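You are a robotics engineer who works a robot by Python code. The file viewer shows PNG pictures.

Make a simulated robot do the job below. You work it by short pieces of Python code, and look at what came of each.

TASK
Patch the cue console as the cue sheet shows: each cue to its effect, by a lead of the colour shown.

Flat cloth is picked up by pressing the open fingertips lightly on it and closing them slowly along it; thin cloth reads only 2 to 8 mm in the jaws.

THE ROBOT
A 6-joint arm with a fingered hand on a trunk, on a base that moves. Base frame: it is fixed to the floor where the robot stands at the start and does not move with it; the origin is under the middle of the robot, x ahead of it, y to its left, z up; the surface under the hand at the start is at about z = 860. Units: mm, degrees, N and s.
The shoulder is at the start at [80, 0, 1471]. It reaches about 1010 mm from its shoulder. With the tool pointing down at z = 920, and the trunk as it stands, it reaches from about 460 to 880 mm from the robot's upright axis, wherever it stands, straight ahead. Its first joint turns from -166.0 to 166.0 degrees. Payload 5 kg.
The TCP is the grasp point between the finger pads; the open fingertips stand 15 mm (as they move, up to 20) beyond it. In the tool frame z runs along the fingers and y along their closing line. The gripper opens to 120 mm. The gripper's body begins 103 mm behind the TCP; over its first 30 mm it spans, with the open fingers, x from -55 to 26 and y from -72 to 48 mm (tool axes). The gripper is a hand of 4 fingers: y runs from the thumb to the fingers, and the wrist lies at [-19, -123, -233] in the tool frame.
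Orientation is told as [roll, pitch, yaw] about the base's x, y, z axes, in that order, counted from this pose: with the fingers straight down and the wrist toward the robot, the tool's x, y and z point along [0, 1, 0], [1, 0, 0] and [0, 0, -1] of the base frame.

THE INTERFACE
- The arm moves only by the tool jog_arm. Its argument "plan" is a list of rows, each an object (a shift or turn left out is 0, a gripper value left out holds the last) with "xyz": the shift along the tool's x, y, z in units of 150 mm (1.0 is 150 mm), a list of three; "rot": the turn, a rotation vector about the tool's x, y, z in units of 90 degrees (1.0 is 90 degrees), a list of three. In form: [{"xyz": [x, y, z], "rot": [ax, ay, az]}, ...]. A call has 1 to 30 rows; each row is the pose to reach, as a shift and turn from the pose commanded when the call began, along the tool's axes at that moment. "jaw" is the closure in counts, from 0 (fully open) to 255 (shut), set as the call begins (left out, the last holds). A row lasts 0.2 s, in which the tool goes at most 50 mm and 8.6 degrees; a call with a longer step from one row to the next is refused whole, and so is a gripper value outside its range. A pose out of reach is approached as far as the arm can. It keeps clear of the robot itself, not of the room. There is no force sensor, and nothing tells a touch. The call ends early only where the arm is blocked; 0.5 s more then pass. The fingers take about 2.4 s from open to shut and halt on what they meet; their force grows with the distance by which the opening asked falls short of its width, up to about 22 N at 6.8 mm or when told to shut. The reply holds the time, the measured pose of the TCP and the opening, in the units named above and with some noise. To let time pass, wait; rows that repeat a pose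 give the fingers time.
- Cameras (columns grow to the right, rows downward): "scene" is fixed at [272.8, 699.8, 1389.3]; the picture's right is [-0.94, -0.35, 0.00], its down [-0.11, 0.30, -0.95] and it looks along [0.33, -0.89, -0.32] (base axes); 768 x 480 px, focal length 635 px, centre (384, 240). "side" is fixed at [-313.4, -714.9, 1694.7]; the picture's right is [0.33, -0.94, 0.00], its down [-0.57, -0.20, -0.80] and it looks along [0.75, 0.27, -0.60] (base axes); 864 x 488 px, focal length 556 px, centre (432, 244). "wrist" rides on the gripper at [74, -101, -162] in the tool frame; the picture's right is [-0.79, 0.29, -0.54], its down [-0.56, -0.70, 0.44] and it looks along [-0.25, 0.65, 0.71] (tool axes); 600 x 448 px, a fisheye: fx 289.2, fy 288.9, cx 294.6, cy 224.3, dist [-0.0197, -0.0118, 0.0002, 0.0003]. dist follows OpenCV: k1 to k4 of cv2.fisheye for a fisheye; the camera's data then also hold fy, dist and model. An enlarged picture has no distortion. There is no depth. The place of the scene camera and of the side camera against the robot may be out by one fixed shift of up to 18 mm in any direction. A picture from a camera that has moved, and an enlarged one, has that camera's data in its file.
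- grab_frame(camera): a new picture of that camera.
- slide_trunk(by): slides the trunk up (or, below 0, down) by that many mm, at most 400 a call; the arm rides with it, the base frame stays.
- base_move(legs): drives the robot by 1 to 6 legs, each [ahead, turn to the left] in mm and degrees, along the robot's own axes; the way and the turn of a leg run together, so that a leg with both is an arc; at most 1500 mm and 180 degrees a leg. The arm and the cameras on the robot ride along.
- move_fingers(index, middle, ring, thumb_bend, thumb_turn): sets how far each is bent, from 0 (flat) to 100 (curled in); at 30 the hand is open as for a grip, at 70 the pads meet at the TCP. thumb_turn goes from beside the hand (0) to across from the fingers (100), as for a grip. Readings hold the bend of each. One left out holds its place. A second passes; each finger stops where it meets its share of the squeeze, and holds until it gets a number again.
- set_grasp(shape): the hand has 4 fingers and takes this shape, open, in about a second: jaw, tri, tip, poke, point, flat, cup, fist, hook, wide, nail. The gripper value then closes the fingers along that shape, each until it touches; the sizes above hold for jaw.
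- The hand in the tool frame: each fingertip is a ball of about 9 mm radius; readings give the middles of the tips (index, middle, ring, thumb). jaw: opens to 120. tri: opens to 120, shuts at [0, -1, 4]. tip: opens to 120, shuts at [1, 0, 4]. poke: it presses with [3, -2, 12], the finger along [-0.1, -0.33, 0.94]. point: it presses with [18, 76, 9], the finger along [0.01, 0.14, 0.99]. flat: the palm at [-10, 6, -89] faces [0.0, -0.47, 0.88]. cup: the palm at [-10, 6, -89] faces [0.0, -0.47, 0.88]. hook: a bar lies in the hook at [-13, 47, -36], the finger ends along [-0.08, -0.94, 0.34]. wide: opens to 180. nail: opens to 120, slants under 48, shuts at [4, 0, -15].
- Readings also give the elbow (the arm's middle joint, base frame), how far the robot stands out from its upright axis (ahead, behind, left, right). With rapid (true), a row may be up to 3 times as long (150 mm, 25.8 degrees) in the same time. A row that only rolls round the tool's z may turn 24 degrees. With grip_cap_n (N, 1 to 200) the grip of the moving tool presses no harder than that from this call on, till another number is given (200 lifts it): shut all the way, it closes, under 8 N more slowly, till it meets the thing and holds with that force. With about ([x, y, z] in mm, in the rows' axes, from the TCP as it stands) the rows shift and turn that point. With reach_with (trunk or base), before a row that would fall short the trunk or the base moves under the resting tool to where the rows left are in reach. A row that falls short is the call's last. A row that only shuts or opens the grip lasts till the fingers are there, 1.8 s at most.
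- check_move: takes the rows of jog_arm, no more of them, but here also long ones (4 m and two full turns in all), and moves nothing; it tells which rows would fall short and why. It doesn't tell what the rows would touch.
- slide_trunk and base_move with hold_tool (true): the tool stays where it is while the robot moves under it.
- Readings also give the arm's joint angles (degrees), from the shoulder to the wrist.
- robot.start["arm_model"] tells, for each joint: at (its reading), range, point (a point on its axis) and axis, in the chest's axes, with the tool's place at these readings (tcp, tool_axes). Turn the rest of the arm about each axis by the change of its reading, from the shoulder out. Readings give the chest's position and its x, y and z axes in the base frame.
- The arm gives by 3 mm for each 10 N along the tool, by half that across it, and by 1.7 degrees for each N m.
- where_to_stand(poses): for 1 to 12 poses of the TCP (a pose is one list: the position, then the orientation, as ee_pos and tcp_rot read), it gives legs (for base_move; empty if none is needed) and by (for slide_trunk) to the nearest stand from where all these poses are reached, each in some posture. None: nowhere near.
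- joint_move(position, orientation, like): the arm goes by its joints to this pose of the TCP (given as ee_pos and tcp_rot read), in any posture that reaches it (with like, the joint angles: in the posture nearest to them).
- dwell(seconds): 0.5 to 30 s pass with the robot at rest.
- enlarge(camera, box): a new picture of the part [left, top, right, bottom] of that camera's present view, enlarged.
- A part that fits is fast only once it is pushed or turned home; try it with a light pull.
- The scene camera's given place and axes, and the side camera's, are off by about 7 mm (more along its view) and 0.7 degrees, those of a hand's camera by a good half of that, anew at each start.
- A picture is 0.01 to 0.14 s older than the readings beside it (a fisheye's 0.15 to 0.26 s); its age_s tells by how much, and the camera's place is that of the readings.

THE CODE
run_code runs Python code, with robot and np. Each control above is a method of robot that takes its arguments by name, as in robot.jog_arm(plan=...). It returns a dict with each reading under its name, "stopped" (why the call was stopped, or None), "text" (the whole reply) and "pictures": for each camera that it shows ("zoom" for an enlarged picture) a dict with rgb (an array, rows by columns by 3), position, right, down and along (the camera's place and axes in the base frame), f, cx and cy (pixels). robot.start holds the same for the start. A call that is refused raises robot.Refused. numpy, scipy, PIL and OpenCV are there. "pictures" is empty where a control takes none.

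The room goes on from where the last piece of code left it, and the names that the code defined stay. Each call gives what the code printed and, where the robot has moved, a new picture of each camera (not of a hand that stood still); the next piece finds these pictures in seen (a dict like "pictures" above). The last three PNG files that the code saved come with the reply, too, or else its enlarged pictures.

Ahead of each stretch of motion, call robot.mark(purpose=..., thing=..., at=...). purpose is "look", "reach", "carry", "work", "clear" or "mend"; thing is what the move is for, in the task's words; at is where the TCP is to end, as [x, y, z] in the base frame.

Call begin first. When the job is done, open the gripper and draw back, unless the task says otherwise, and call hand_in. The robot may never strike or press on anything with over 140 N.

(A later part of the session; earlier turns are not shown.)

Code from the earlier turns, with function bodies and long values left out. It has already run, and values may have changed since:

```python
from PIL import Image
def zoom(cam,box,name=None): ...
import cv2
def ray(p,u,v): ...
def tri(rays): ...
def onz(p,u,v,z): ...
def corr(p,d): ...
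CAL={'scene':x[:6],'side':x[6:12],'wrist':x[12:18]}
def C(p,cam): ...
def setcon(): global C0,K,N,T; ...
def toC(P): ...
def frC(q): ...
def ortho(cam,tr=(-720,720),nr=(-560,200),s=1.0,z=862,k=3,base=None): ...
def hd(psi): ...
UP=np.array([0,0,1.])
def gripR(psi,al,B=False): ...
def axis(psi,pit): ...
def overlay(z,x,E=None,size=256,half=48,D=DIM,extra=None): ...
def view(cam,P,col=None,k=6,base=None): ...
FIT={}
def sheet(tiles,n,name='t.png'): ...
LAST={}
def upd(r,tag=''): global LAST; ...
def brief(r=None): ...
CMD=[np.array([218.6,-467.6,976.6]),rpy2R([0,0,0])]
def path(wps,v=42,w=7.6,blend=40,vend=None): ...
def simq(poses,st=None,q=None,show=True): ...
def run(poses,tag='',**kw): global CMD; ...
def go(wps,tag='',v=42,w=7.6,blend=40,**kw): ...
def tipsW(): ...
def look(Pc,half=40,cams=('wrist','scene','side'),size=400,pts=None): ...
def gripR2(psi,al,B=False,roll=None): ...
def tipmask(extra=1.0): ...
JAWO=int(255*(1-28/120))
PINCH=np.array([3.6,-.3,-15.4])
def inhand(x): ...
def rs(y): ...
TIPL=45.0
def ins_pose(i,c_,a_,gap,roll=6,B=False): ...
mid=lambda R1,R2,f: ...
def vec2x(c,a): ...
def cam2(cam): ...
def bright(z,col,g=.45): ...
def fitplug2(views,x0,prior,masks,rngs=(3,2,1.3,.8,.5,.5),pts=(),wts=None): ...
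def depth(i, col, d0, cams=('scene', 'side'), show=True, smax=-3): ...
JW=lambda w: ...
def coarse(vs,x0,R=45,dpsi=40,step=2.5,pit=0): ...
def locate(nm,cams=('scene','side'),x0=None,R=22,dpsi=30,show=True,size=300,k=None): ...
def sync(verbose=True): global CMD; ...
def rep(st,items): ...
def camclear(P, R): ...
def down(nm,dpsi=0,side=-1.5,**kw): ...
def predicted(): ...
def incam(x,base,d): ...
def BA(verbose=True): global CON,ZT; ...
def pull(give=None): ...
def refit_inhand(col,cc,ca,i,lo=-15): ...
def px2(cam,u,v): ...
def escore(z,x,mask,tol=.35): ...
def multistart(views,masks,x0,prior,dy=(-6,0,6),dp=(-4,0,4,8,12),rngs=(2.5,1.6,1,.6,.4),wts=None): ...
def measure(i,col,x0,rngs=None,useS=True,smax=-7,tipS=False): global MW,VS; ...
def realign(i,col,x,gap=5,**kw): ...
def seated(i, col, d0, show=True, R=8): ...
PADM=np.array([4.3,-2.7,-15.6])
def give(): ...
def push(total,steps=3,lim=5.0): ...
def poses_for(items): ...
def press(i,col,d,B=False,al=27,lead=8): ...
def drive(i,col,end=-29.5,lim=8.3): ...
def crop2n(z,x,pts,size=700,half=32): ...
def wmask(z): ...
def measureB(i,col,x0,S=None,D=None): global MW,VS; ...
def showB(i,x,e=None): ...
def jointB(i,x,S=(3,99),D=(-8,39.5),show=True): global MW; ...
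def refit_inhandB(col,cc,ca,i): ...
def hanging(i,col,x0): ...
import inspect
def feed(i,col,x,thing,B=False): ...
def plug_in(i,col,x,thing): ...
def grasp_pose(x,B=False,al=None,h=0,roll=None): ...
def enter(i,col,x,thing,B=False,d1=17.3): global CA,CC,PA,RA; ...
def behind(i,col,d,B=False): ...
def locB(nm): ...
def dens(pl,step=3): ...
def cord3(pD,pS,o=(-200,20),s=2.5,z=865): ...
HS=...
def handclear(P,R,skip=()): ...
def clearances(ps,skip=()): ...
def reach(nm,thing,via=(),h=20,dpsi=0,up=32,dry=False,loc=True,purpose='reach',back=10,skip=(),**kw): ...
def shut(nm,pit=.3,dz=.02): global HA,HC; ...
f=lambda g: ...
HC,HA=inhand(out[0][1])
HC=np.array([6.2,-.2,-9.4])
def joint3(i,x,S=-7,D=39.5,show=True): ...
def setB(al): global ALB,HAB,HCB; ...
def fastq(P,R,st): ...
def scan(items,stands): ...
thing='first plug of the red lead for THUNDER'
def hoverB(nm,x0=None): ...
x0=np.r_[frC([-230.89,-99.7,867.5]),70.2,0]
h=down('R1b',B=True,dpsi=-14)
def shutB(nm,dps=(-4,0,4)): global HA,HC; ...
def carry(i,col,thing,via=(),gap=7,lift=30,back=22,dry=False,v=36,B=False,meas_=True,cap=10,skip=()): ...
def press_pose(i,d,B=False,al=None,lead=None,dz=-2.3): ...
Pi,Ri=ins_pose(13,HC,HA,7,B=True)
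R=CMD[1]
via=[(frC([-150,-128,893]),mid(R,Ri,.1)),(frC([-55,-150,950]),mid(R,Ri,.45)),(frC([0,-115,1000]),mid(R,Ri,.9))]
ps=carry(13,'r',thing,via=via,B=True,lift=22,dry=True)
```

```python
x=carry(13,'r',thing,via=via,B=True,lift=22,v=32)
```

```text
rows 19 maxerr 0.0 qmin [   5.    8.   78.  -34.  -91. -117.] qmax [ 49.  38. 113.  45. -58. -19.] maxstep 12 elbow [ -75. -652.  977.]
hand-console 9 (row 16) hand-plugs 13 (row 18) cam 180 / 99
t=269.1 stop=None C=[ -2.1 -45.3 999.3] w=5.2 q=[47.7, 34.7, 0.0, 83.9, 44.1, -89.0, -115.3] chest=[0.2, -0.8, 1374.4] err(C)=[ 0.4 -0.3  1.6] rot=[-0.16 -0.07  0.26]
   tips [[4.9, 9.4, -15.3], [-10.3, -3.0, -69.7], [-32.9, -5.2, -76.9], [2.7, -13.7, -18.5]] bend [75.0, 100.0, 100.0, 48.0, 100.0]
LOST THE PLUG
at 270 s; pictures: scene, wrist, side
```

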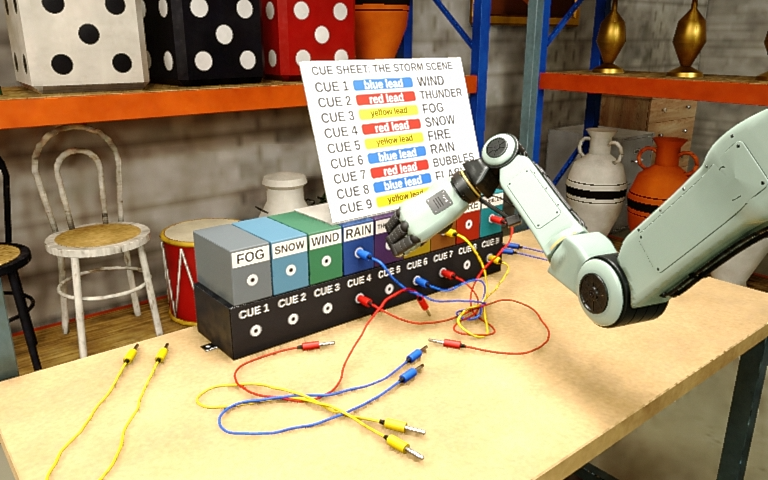

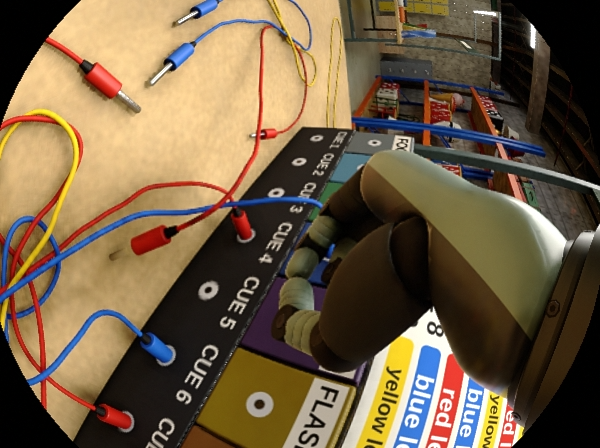

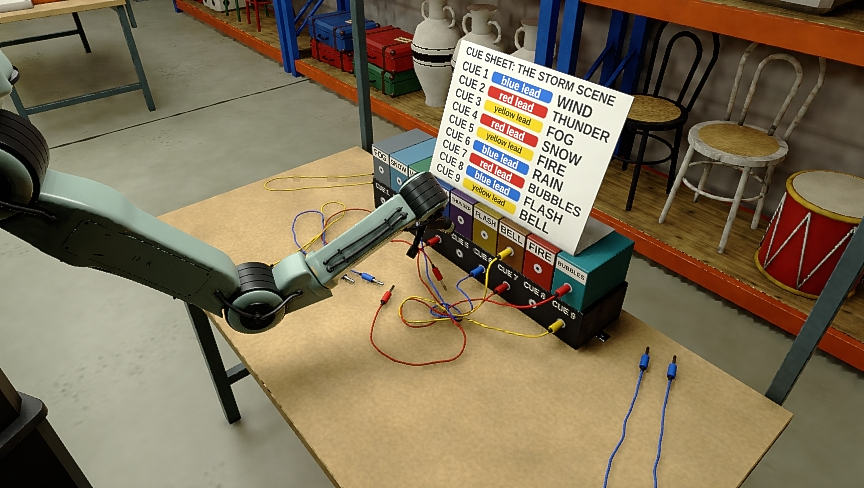

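```python
Image.fromarray(zoom('scene',[330,255,490,355])['rgb']).save('a.png')
Image.fromarray(zoom('side',[385,230,505,325])['rgb']).save('b.png')
Image.fromarray(ortho('scene',(-600,150),(-420,20),1.7,z=865,k=5)).save('c.png');brief()
```

```text
t=269.8 stop=None C=[ -2.2 -45.7 999.4] w=0.1 q=[47.7, 34.6, 0.0, 84.0, 44.1, -88.9, -115.3] chest=[-0.1, -0.5, 1374.4] err(C)=[ 0.4 -0.7  1.7] rot=[-0.02 -0.07  0.12]
   tips [[5.7, 6.7, -13.5], [-11.5, -3.9, -55.2], [-32.6, -7.5, -65.5], [3.0, -9.6, -16.7]] bend [75.0, 93.0, 95.0, 53.0, 100.0]
at 270 s; pictures: a.png, b.png, c.png
```

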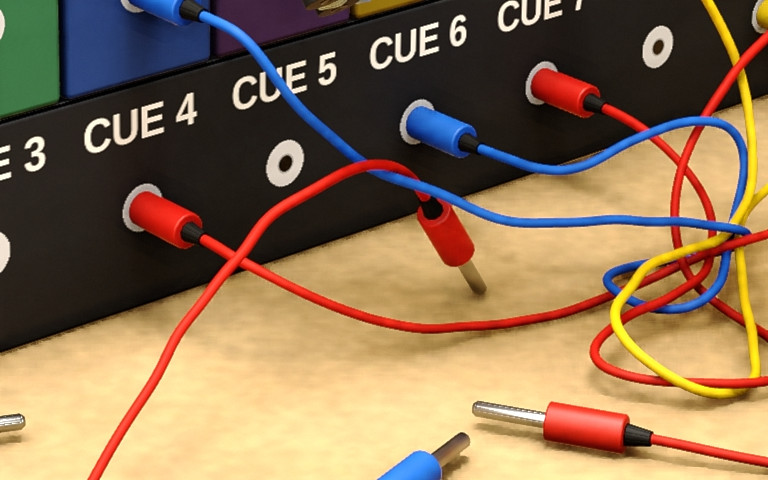

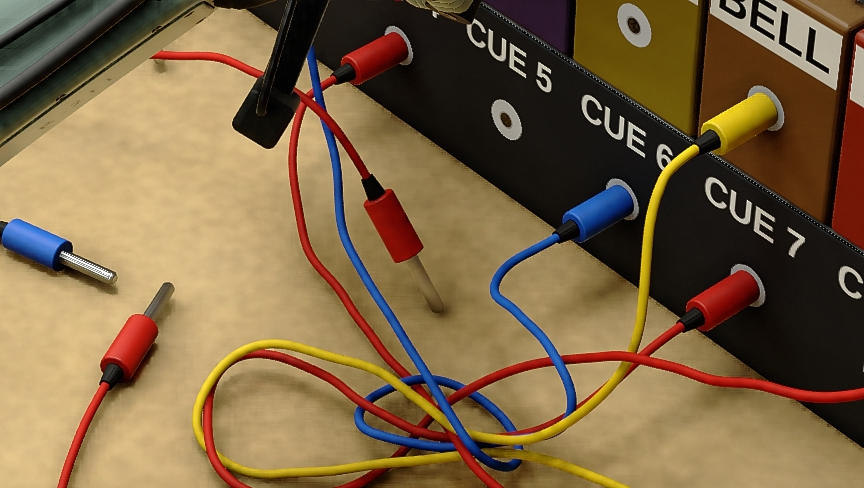

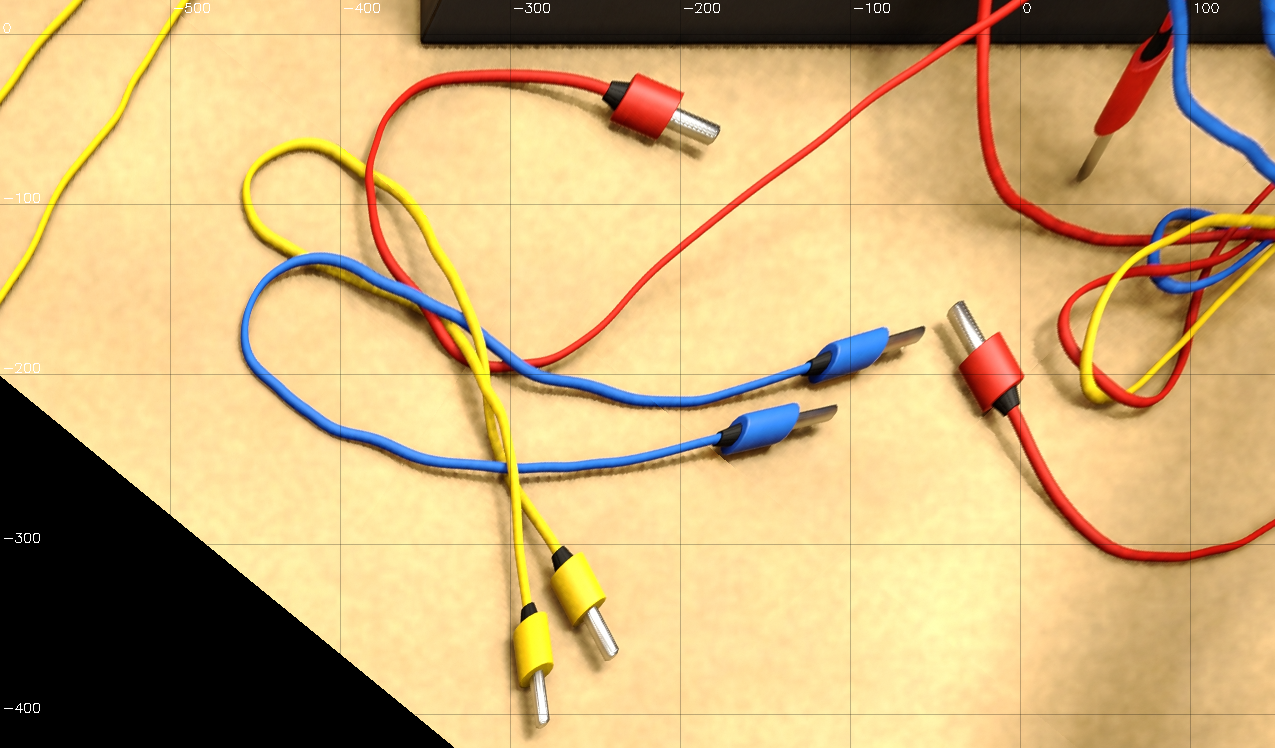

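```python
zA=zoom('scene',[330,255,490,355]);zB=zoom('side',[385,230,505,325]);zA=C(zA,'scene');zB=C(zB,'side');print(zA['rgb'].shape,zB['rgb'].shape)
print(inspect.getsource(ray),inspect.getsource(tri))
def t2(a,b):
    o=tri([ray(zA,*a),ray(zB,*b)]);return o
tip=t2((482,292),(439,311));rear=t2((430,200),(368,177));print(tip,rear)
```

```text
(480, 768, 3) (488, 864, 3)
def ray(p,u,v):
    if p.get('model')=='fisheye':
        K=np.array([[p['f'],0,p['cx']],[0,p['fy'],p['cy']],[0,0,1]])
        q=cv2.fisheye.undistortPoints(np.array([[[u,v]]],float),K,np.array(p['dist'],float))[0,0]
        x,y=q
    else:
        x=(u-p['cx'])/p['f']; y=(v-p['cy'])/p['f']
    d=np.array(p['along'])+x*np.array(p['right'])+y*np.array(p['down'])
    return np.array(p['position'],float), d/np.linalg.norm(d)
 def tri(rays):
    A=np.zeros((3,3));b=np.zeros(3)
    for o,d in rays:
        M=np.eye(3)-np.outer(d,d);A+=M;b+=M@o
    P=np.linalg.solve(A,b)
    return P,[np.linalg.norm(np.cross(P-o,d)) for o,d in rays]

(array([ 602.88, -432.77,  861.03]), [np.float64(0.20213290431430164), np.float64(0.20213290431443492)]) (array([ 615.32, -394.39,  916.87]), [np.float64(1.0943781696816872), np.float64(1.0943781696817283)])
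at 270 s; pictures: 1165_zoom.png, 1166_zoom.png
```

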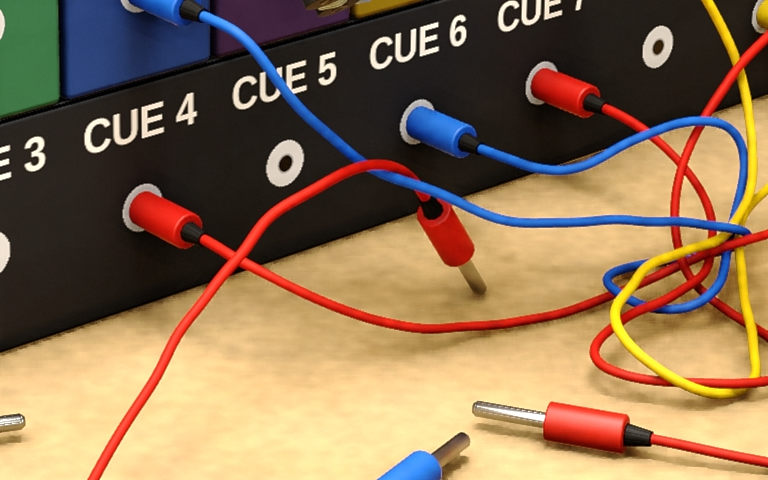

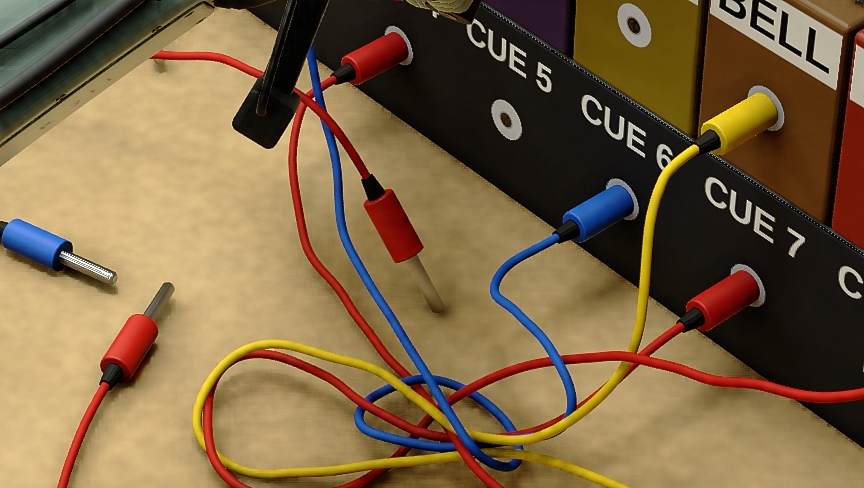

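```python
a=tip[0]-rear[0];a/=np.linalg.norm(a);x0=vec2x(tip[0]-44*a,a);print(toC(tip[0]),toC(rear[0]),x0[3:])
vs=[view(c,x0[:3]+8*a,'r') for c in('scene','side')];al_=lambda P,o,s,k:s>-99
x,E=fitplug2(vs,x0,(4,4,4,6,6),[al_,al_],rngs=(3,2,1.3,.8,.5));print(toC(x[:3]),x[3:],[e[2].sum() for e in E]);FIT['R1b']=x
tl=[overlay(z,x,e,400,60) for z,e in zip(vs,E)]
for nm,g in(('R1a',(-218,-45,113)),('B1a',(-100,-188,72)),('B1b',(-152,-232,76)),('Y2a',(-260,-325,150)),('Y2b',(-286,-362,172)),('R2b',(-19,-198,-27))):
    tl+=[cv2.resize(t,(400,400)) for t in locate(nm,('scene',),x0=g,R=12,dpsi=16,show=False)]
sheet(tl,4)
zA=C(zoom('scene',[330,255,490,355]),'scene');zB=C(zoom('side',[385,230,505,325]),'side')
def toO(z,pl): 
    q=toC(np.array([onz(z,u,v,865) for u,v in pl]));return np.c_[(q[:,0]+200)*2.5,(20-q[:,1])*2.5]
print('red');c1,_=cord3(toO(zB,[(368,177),(345,140),(315,105),(265,75),(215,58),(155,56)]),toO(zA,[(424,190),(405,170),(375,164),(330,182),(272,215),(240,258),(205,298),(178,335),(160,370)]))
print('blue');c2,_=cord3(toO(zB,[(311,50),(320,100),(335,160),(342,230),(370,285),(410,350),(445,410),(475,452)]),toO(zA,[(240,35),(265,65),(290,100),(330,137),(370,168),(420,186),(470,207),(510,222),(600,220),(680,222),(735,229)]))
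```

```text
[ 42.45 -78.2  861.03] [  3.   -86.69 916.87] [ 77.86 -54.15]
[ 16.52 -82.96 896.92] [ 78.74 -53.61] [np.int64(67), np.int64(67)]
R1a ('scene',) [-222.66  -46.72  867.5 ] psi 113.3 score 1.39 n [74] moved 14.5
B1a ('scene',) [-104.51 -192.32  867.5 ] psi 73.2 score 1.41 n [69] moved 75.4
B1b ('scene',) [-156.33 -235.23  867.5 ] psi 77.2 score 1.41 n [68] moved 50.1
Y2a ('scene',) [-262.82 -329.35  867.5 ] psi 152.3 score 1.44 n [72] moved 30.1
Y2b ('scene',) [-288.96 -364.83  867.5 ] psi 172.6 score 1.45 n [68] moved 42.3
R2b ('scene',) [ -20.8  -202.21  867.5 ] psi -29.5 score 1.39 n [70] moved 1.6
red
0 [  2. -87. 920.   1.]
25 [-17. -89. 936.   0.]
50 [-41. -91. 942.   0.]
75 [-64. -88. 936.   0.]
100 [-88. -95. 935.   0.]
125 [-109. -107.  932.    0.]
150 [-128. -105.  920.    2.]
175 [-145.  -93.  905.   12.]
L 179.06396445175693
blue
0 [-50. -75. 953.  48.]
25 [-34. -84. 942.   0.]
50 [-14. -93. 930.   0.]
75 [   5. -106.  920.    0.]
100 [  25. -117.  910.    0.]
125 [  49. -124.  906.    0.]
150 [  73. -130.  903.    0.]
175 [  97. -136.  897.    0.]
200 [ 120. -141.  890.    0.]
L 216.12749475250857
at 270 s; pictures: t.png
```

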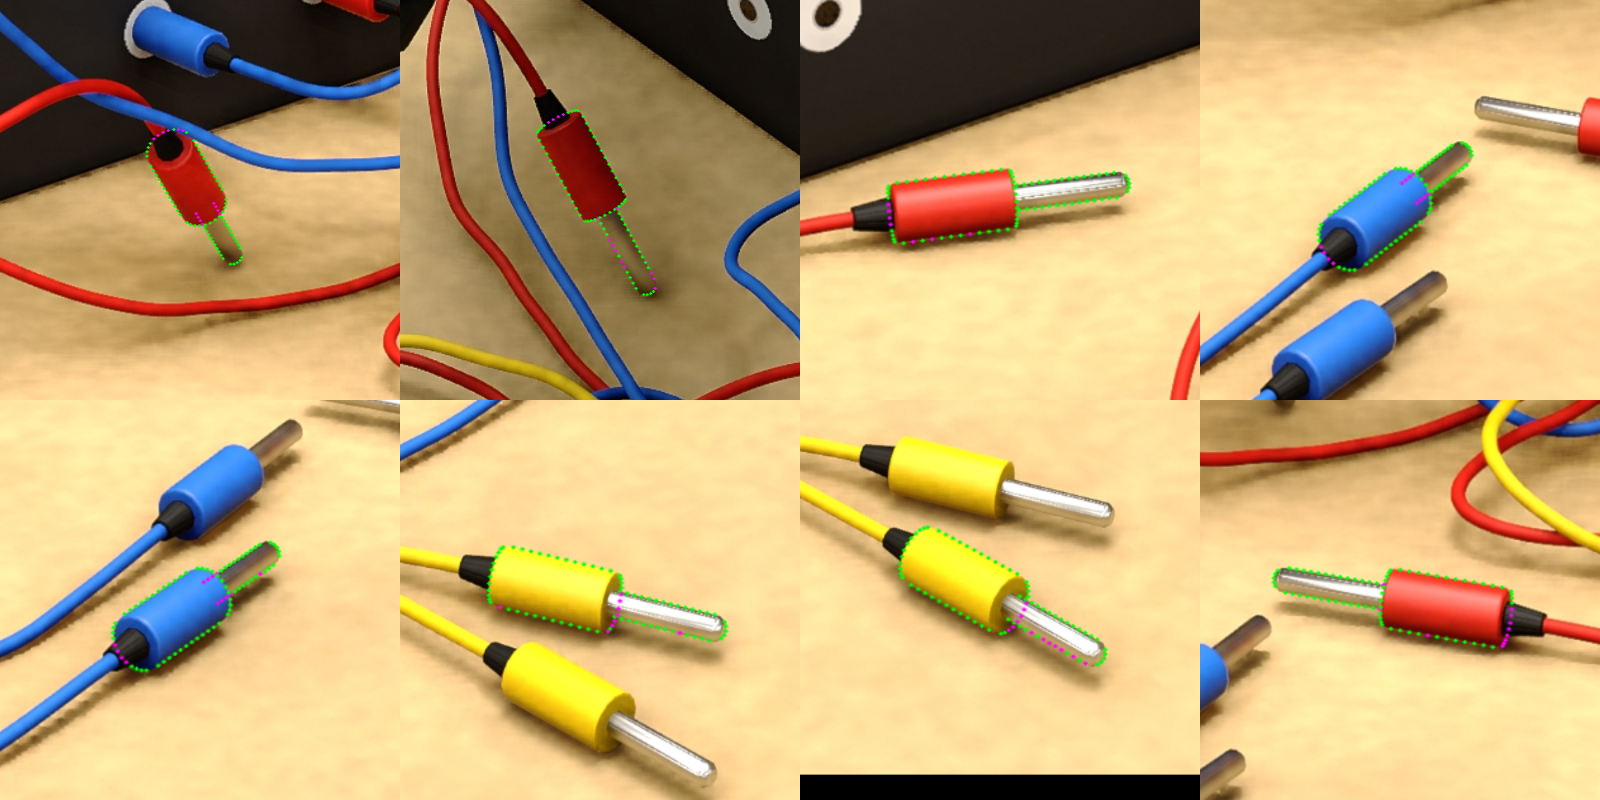

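```python
def air_pose(x,al=42,back=6,h=0,B=True,off=0,lat=0):
    R=gripR2(x[3],al+x[4],B);a=axis(*x[3:]);u=axis(x[3],x[4]+90)
    return x[:3]-back*a+off*u-R@PINCH-h*R[:,2]+lat*R[:,1],R
x=FIT['R1b'];P,R=CMD;Pg,Rg=air_pose(x,h=27,lat=2)
ps=[(P,R)]+path([(P-N*35+T*5,mid(R,Rg,.08)),(frC([32,-105,985]),mid(R,Rg,.7)),air_pose(x,h=52,lat=2),(Pg,Rg)],v=42,blend=25)
Q,e=simq(ps+[air_pose(x)]);clearances(ps[2:]+[air_pose(x)])
for p in ps[::2]+[air_pose(x)]: print(toC(p[0]).round(),handclear(*p),toC(p[0]+HS[:,:3]@p[1].T)[:,2].min().round())
```

```text
rows 18 maxerr 0.0 qmin [  47.   30.   75.   26.  -91. -116.] qmax [ 50.  35.  93.  44. -78. -22.] maxstep 7 elbow [   7. -522. 1042.]
hand-console 21 (row 13) hand-plugs 13 (row 15) cam 180 / 202
[ -3. -45. 998.] (np.float64(33.1), np.float64(21.7)) 998.0
[  3. -77. 997.] (np.float64(58.0), np.float64(43.1)) 1002.0
[ 10. -86. 995.] (np.float64(55.4), np.float64(47.9)) 996.0
[ 17. -92. 992.] (np.float64(51.3), np.float64(52.6)) 991.0
[ 24. -98. 989.] (np.float64(49.4), np.float64(59.9)) 987.0
[  30. -104.  985.] (np.float64(50.0), np.float64(69.6)) 985.0
[ 29. -95. 967.] (np.float64(39.5), np.float64(66.4)) 968.0
[ 24. -83. 943.] (np.float64(24.4), np.float64(49.6)) 948.0
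[ 18. -80. 912.] (np.float64(21.9), np.float64(22.2)) 919.0
[ 13. -83. 886.] (np.float64(24.9), np.float64(13.4)) 892.0
at 270 s; pictures: none, as the robot has not moved
```

```python
robot.mark(purpose='mend',thing=thing,at=FIT['R1b'][:3].round().tolist())
run(ps[1:],'reach',jaw=JAWO);upd(robot.dwell(seconds=0.5))
def airfit(nm,cams=('wrist','scene','side'),rngs=(3,2,1.3,.8,.5),pr=(4,4,4,6,6)):
    x0=FIT[nm].copy();col=nm[0].lower();c=x0[:3]+8*axis(*x0[3:]);tm=tipmask();m=lambda P,o,s,k:tm(P,o);vs=[]
    for cm in cams:
        vs.append(view('wrist',c,col,k=3.2,base=robot.grab_frame(camera='wrist')['pictures']['wrist']) if cm=='wrist' else view(cm,c,col))
    x,E=fitplug2(vs,x0,pr,[m]*len(vs),rngs=rngs);print(toC(x[:3]),x[3:],'moved',toC(x[:3])-toC(x0[:3]),[round(escore(z,x,m,.3)) for z in vs])
    a=axis(*x[3:]);u=axis(x[3],x[4]+90);l=np.cross(u,a)
    print('pads along,left,up',[np.round([(t-x[:3])@a,(t-x[:3])@l,(t-x[:3])@u],1).tolist() for t in tipsW()[[0,3]]])
    sheet([overlay(z,x,e,500,60) for z,e in zip(vs,E)],len(vs));return x
x=airfit('R1b')
```

```text
t=273.5 stop=None C=[ 18.6 -79.1 911.1] w=27.8 q=[47.7, 33.3, 0.0, 77.1, 25.8, -81.5, -21.9] chest=[-0.0, -0.5, 1374.4] err(C)=[ 0.3  1.2 -1.3] rot=[ 0.16 -0.01  0.2 ]
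   tips [[4.6, 23.3, -15.2], [-10.7, -3.6, -54.7], [-33.0, -8.3, -66.0], [3.3, -23.8, -15.9]] bend [71.0, 93.0, 95.0, 48.0, 100.0]
[ 16.49 -83.04 896.96] [ 78.52 -53.53] moved [-0.03 -0.08  0.04] [11, 63, 52]
pads along,left,up [[-23.4, 27.0, 19.5], [-23.2, -20.1, 20.7]]
at 274 s; pictures: scene, wrist, side, t.png
```

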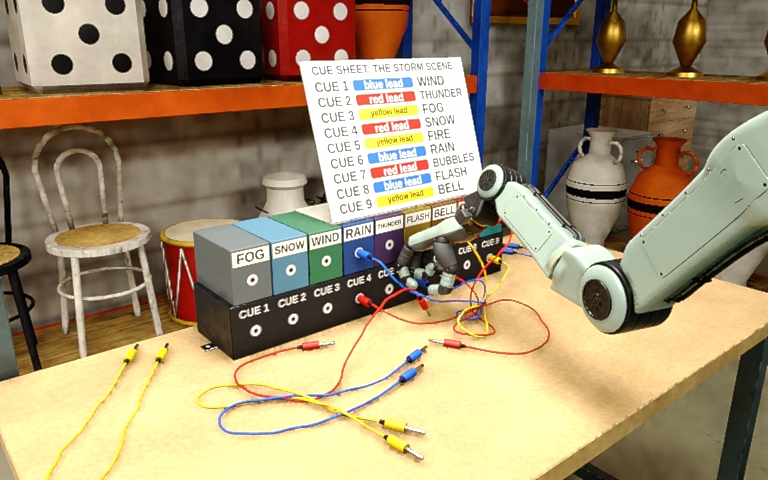

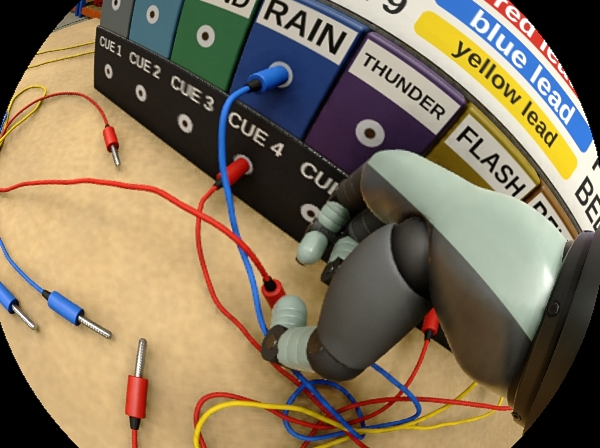

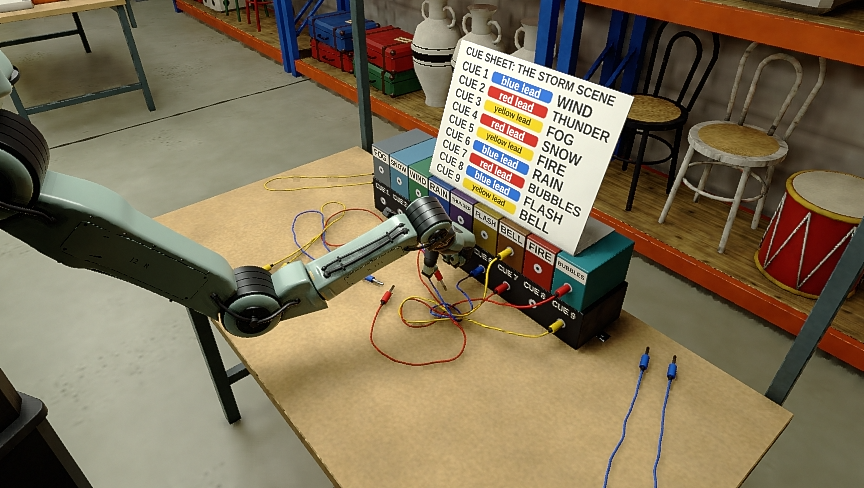

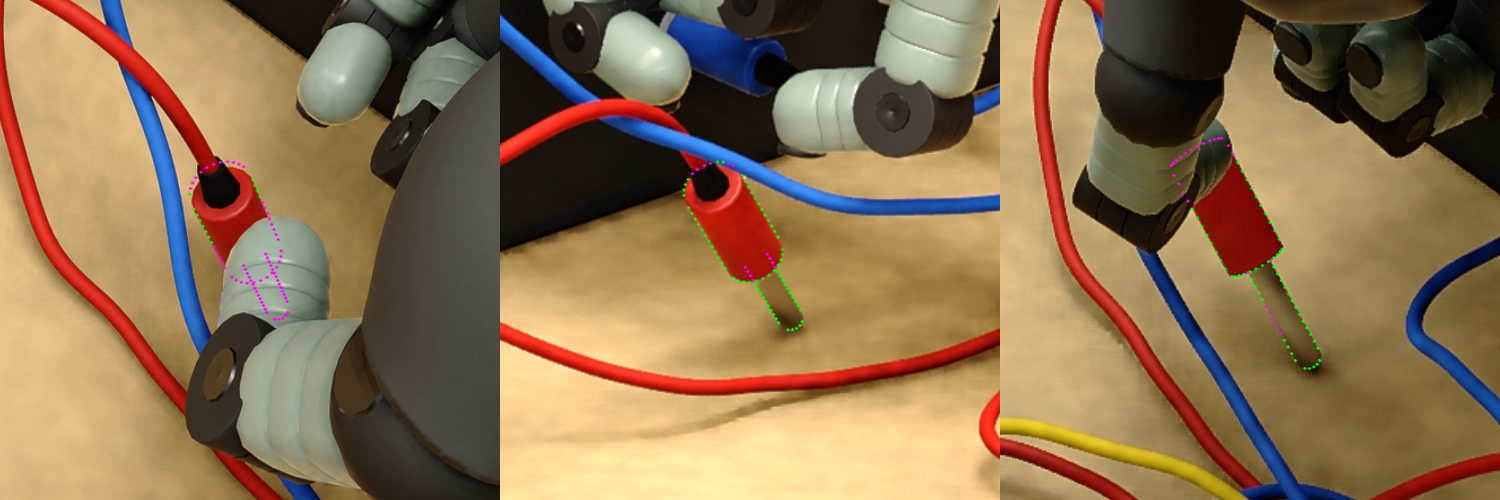

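```python
FIT['R1b']=x
go([air_pose(x,h=7,lat=.5)],'down',v=11);upd(robot.dwell(seconds=0.5))
x=airfit('R1b',rngs=(5,3.5,2,1.3,.8,.5),pr=(6,6,6,10,10))
```

```text
rows 4 maxerr 0.0 qmin [ 47.  32.  76.  26. -81. -23.] qmax [ 48.  33.  77.  26. -79. -22.] maxstep 1 elbow [   4. -510. 1050.]
t=275.1 stop=None C=[ 14.  -82.3 891.5] w=27.8 q=[47.3, 32.2, 0.0, 75.8, 26.0, -79.3, -23.2] chest=[0.1, -0.6, 1374.4] err(C)=[-0.7  0.3 -1.3] rot=[ 0.04  0.07 -0.2 ]
   tips [[4.6, 23.3, -15.2], [-10.7, -3.6, -54.7], [-33.0, -8.3, -66.0], [3.3, -23.8, -15.9]] bend [71.0, 93.0, 95.0, 48.0, 100.0]
[ 19.65 -84.32 895.63] [ 72.96 -50.63] moved [ 3.16 -1.29 -1.33] [9, 50, 60]
pads along,left,up [[-11.8, 26.9, 4.4], [-13.8, -20.6, 2.7]]
at 276 s; pictures: scene, wrist, side, t.png
```

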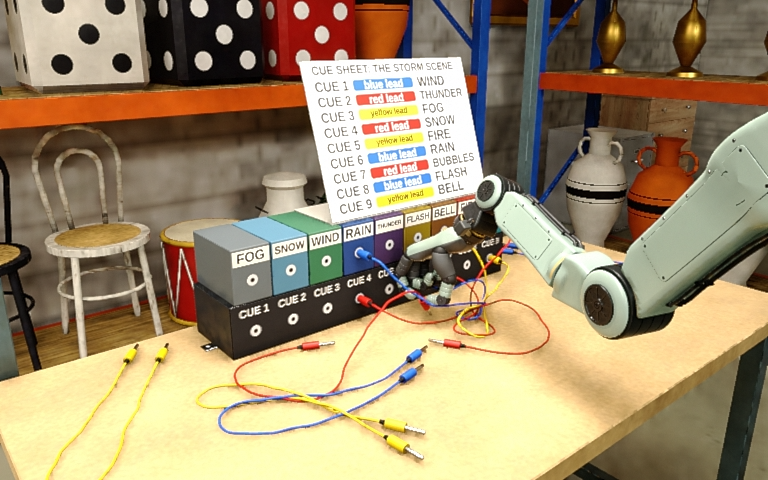

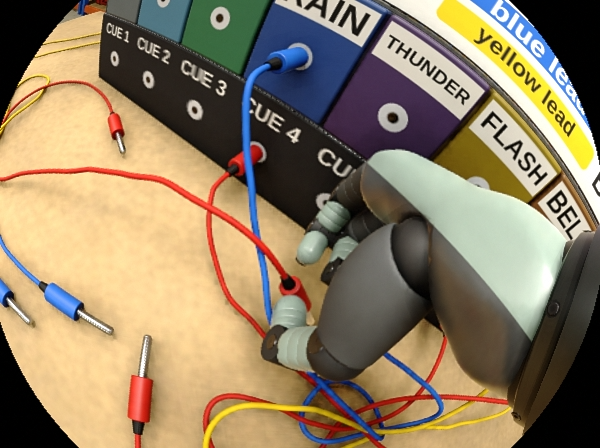

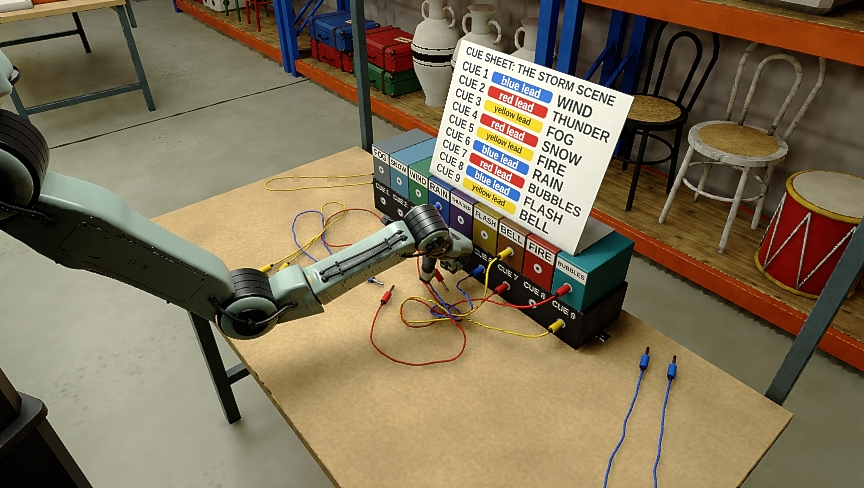

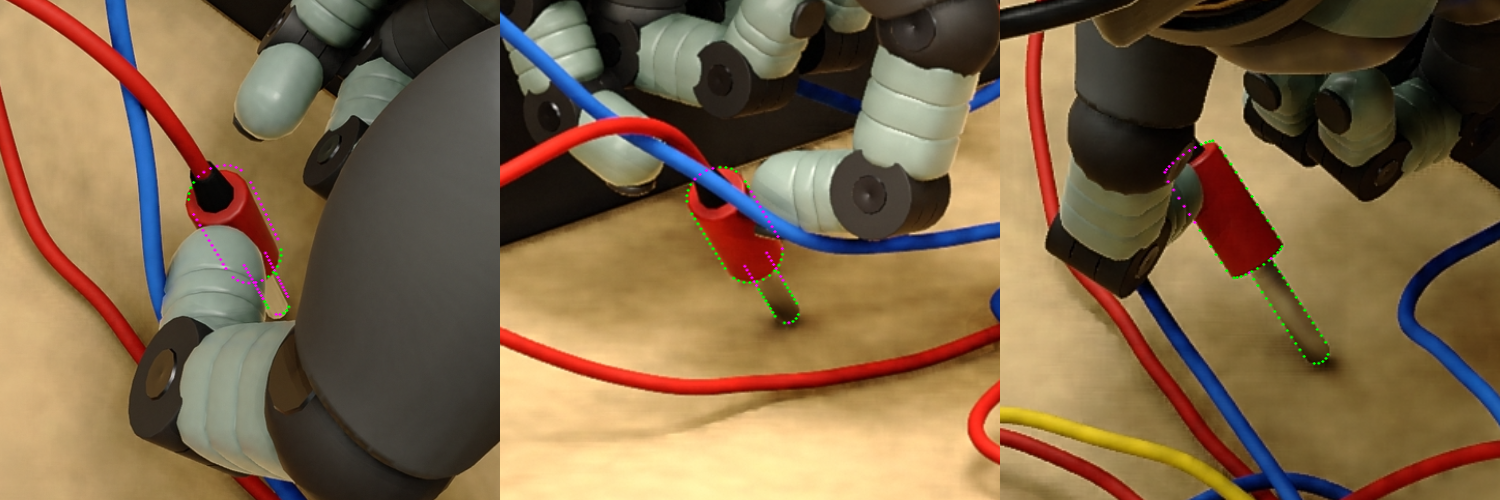

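```python
FIT['R1b']=x;x2=x.copy();x2[3]=75
go([air_pose(x2,al=41,back=5.5,off=-.8,lat=0)],'down',v=8);upd(robot.dwell(seconds=0.5))
x=airfit('R1b');FIT['R1b']=x
a=axis(*x[3:]);u=axis(x[3],x[4]+90);pm=tipsW()[[0,3]].mean(0)-x[:3];print(pm@a,pm@u)
if abs(pm@u)<2.5 and -10<pm@a<-2:
    run([tuple(CMD)],'close',jaw=255,grip_cap_n=6);upd(robot.dwell(seconds=0.5))
    x=airfit('R1b',cams=('wrist','scene','side'));FIT['R1b']=x;HC,HA=inhand(x);print(HC,HA)
```

```text
rows 3 maxerr 0.0 qmin [ 47.  32.  75.  26. -79. -28.] qmax [ 47.  32.  76.  26. -79. -24.] maxstep 2 elbow [   4. -510. 1050.]
t=276.8 stop=None C=[ 16.2 -84.5 884.7] w=28.6 q=[47.4, 32.2, 0.0, 74.7, 26.3, -79.1, -27.3] chest=[-0.0, -0.5, 1374.4] err(C)=[-0.4  0.3  1.1] rot=[0.06 0.27 0.23]
   tips [[4.6, 23.3, -15.2], [-10.7, -3.6, -54.7], [-33.0, -8.3, -66.0], [2.0, -23.9, -17.3]] bend [71.0, 93.0, 95.0, 48.0, 100.0]
[ 22.85 -85.18 894.7 ] [ 71.16 -48.6 ] moved [ 3.21 -0.86 -0.94] [33, 44, 53]
pads along,left,up [[-8.4, 26.0, -0.9], [-10.0, -21.3, -1.3]]
-9.241996348846547 -1.1144365567102574
t=278.6 stop=None C=[ 16.4 -84.6 884.4] w=9.3 q=[47.4, 32.1, 0.0, 74.8, 26.3, -79.1, -27.3] chest=[-0.0, -0.6, 1374.4] err(C)=[-0.2  0.2  0.8] rot=[-0.05  0.27  0.31]
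   tips [[5.2, 11.2, -15.3], [-11.9, -4.7, -58.1], [-33.1, -8.1, -67.8], [3.2, -18.0, -17.6]] bend [74.0, 94.0, 97.0, 48.0, 100.0]
[ 22.93 -83.61 893.24] [ 71.72 -45.66] moved [ 0.08  1.57 -1.46] [28, 37, 42]
pads along,left,up [[-9.2, 12.1, -1.8], [-11.9, -16.9, 0.7]]
[-4.98 -0.68 -9.84] [-0.81  0.04  0.58]
at 279 s; pictures: scene, wrist, side, t.png
```

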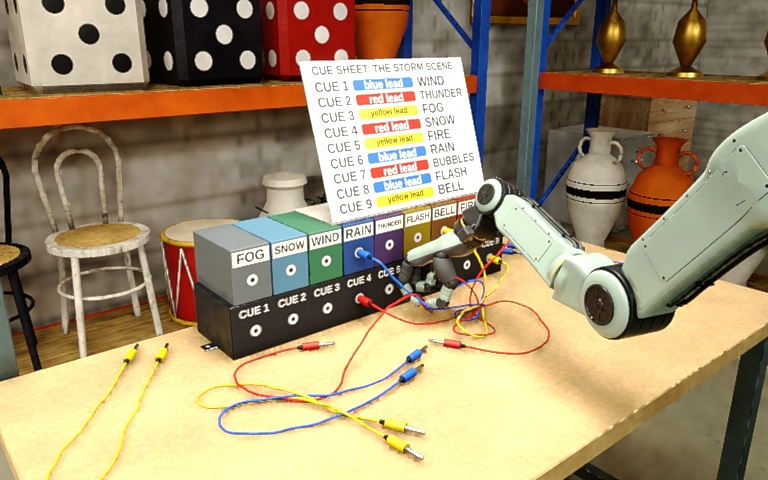

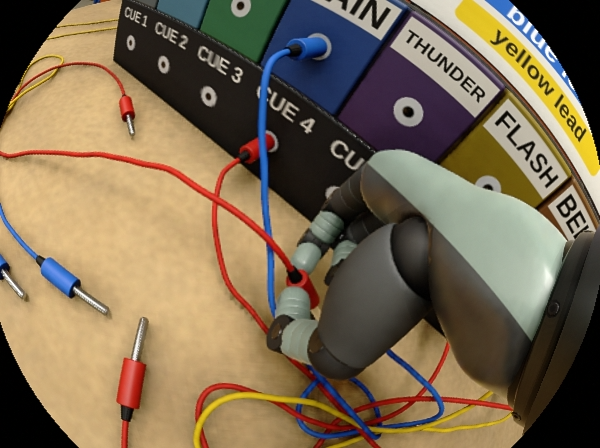

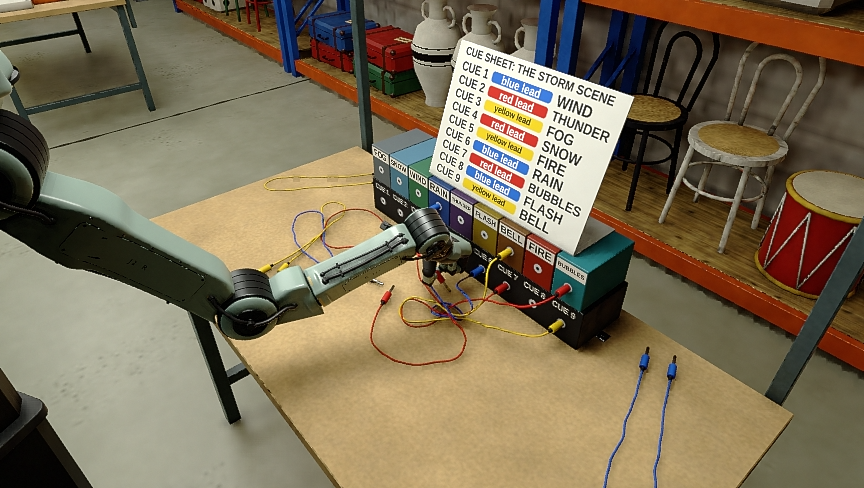

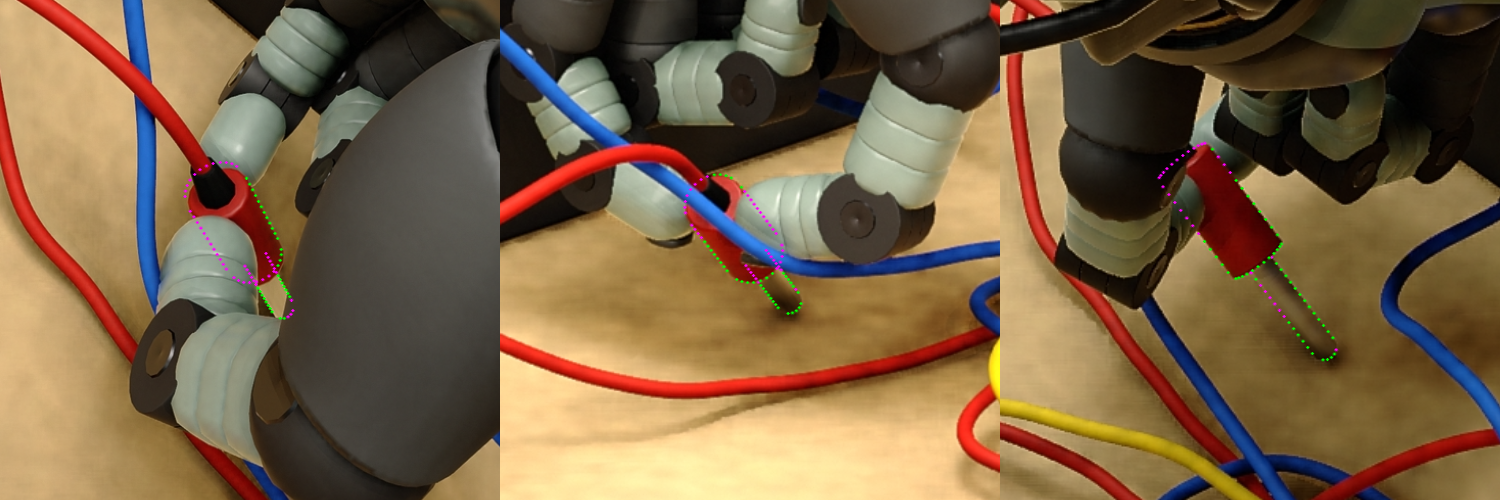

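```python
Pi,Ri=ins_pose(13,HC,HA,7,B=True);R=CMD[1]
via=[(frC([12,-100,975]),mid(R,Ri,.4))]
ps=carry(13,'r',thing,via=via,B=True,lift=40,dry=True,back=20)
print([(toC(p[0]+p[1]@(HC+45*HA))).round().tolist() for p in ps[::2]])
x=carry(13,'r',thing,via=via,B=True,lift=40,back=20,cap=8)
```

```text
rows 20 maxerr 0.0 qmin [  46.   31.   75.   26.  -94. -114.] qmax [ 48.  41.  89.  45. -79. -26.] maxstep 11 elbow [   5. -513. 1047.]
hand-console 5 (row 17) hand-plugs 13 (row 19) cam 180 / 99
[[53.0, -74.0, 864.0], [53.0, -74.0, 885.0], [51.0, -71.0, 921.0], [46.0, -69.0, 948.0], [39.0, -63.0, 969.0], [28.0, -49.0, 980.0], [17.0, -38.0, 990.0], [4.0, -29.0, 1000.0], [0.0, -7.0, 1000.0]]
rows 20 maxerr 0.0 qmin [  46.   31.   75.   26.  -94. -114.] qmax [ 48.  41.  89.  45. -79. -26.] maxstep 11 elbow [   5. -513. 1047.]
hand-console 5 (row 17) hand-plugs 13 (row 19) cam 180 / 99
t=283.1 stop=None C=[  0.3 -49.5 991. ] w=6.6 q=[46.3, 37.5, 0.0, 81.2, 38.8, -92.6, -106.4] chest=[-0.2, -0.6, 1374.4] err(C)=[-0.2  0.7  1.4] rot=[0.19 0.1  0.09]
   tips [[4.3, 10.9, -13.6], [-10.9, -2.5, -69.1], [-33.4, -4.9, -78.6], [0.9, -17.9, -16.2]] bend [74.0, 100.0, 100.0, 48.0, 100.0]
wloc [1, 2, 4, 5, 14] [ 0.98 -0.24  0.45 -0.11 -0.   -0.08] rms 0.30
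w 28 tip-socket t,n,z [ 1.21 -4.65  1.55] yaw -0.1 pitch 0.7
w 28 tip-socket t,n,z [ 1.21 -5.    1.55] yaw -0.4 pitch 0.4
w 27 tip-socket t,n,z [ 1.24 -4.91  1.58] yaw -0.2 pitch 0.6
at 284 s; pictures: scene, wrist, side, t.png
```

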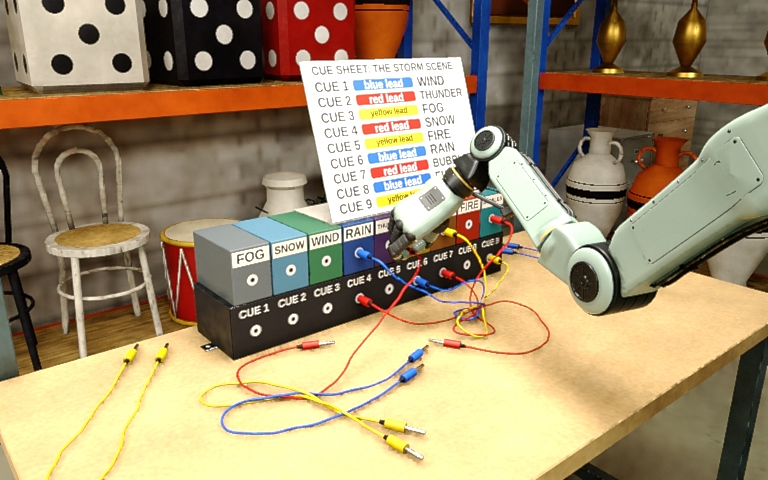

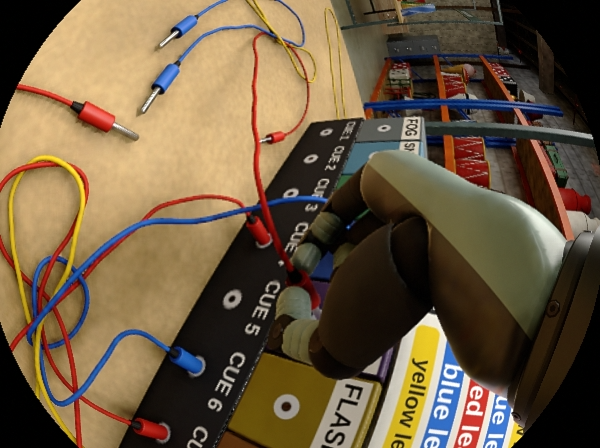

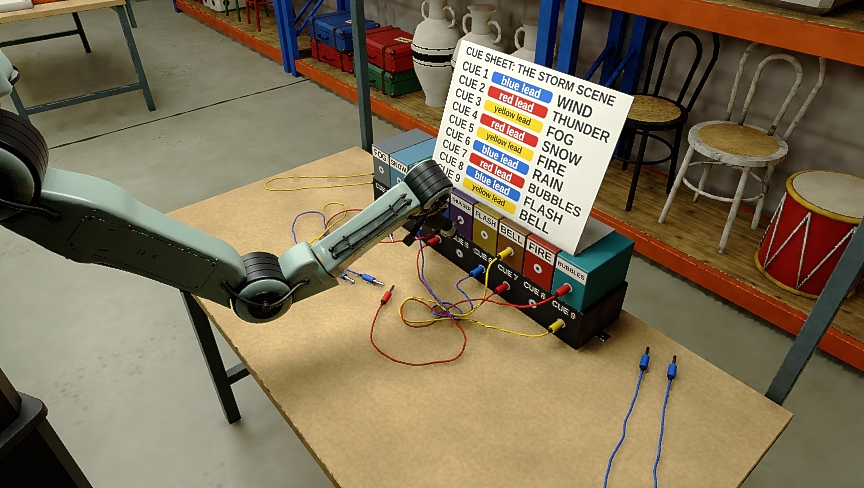

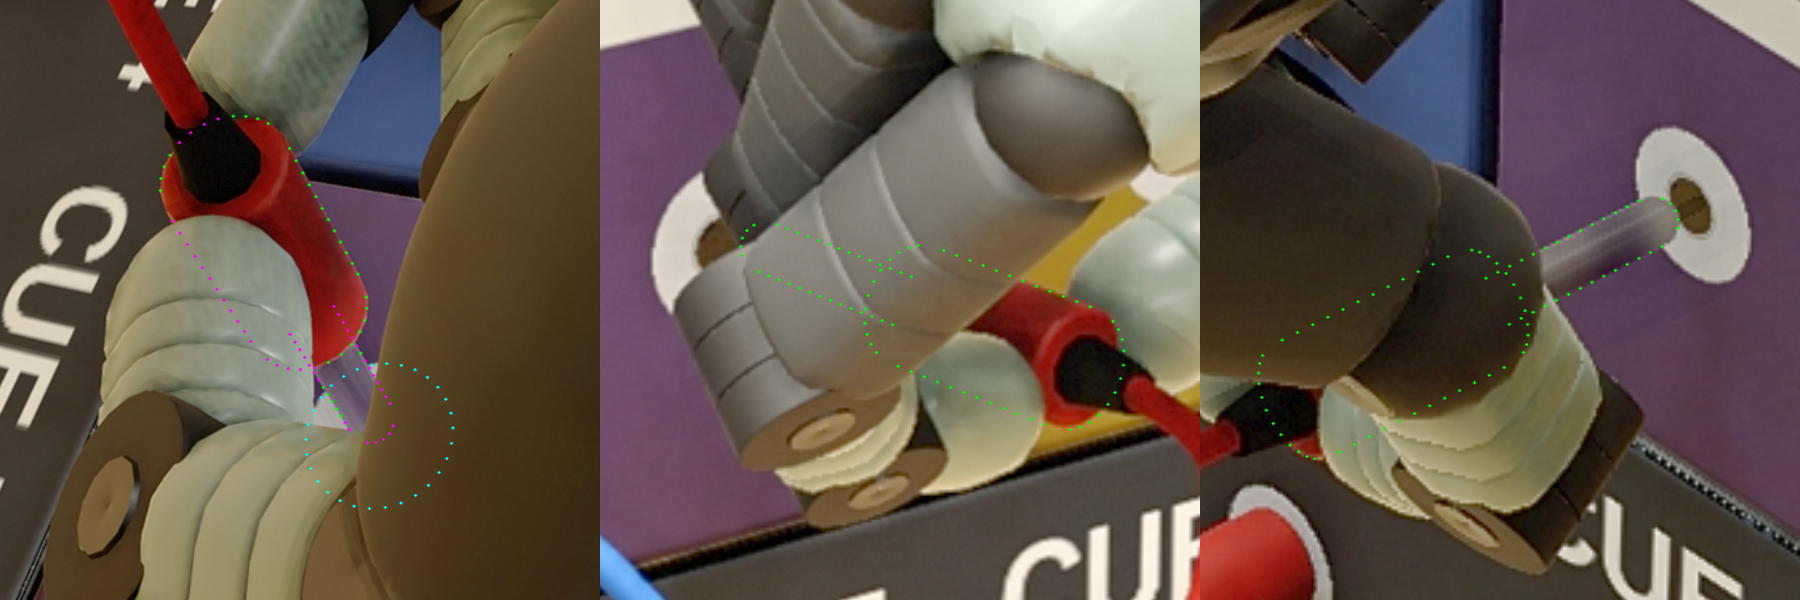

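```python
x=jointB(13,x,S=(-7,99),D=(-13,24))
a=axis(*x[3:]);u=axis(x[3],x[4]+90);l=np.cross(u,a)
base,dW=MW[0],MW[1];cp0,cR0=cam2(corr(base,CAL['wrist']));cp,cR=cam2(corr(base,dW))
pads=[cp+cR@(cR0.T@(t-cp0)) for t in tipsW()[[0,3]]]
print('pads along,left,up',[np.round([(t-x[:3])@a,(t-x[:3])@l,(t-x[:3])@u],1).tolist() for t in pads]);brief()
```

```text
joint 62 tip-socket t,n,z [ 1.21 -4.6   1.63] yaw -0.1 pitch 0.7
joint 62 tip-socket t,n,z [ 1.22 -4.62  1.64] yaw -0.1 pitch 0.7
joint 62 tip-socket t,n,z [ 1.19 -4.6   1.61] yaw -0.1 pitch 0.7
[31, 9, 24]
pads along,left,up [[-10.3, 13.7, -2.5], [-10.4, -14.5, 4.6]]
t=283.8 stop=None C=[  0.4 -49.6 990.9] w=6.6 q=[46.3, 37.4, 0.0, 81.2, 38.8, -92.6, -106.4] chest=[-0.0, -0.5, 1374.4] err(C)=[-0.2  0.6  1.3] rot=[0.11 0.   0.15]
   tips [[4.3, 10.9, -13.6], [-10.9, -2.5, -69.1], [-33.4, -4.9, -78.6], [0.9, -17.9, -16.2]] bend [74.0, 100.0, 100.0, 48.0, 100.0]
at 284 s; pictures: t.png
```

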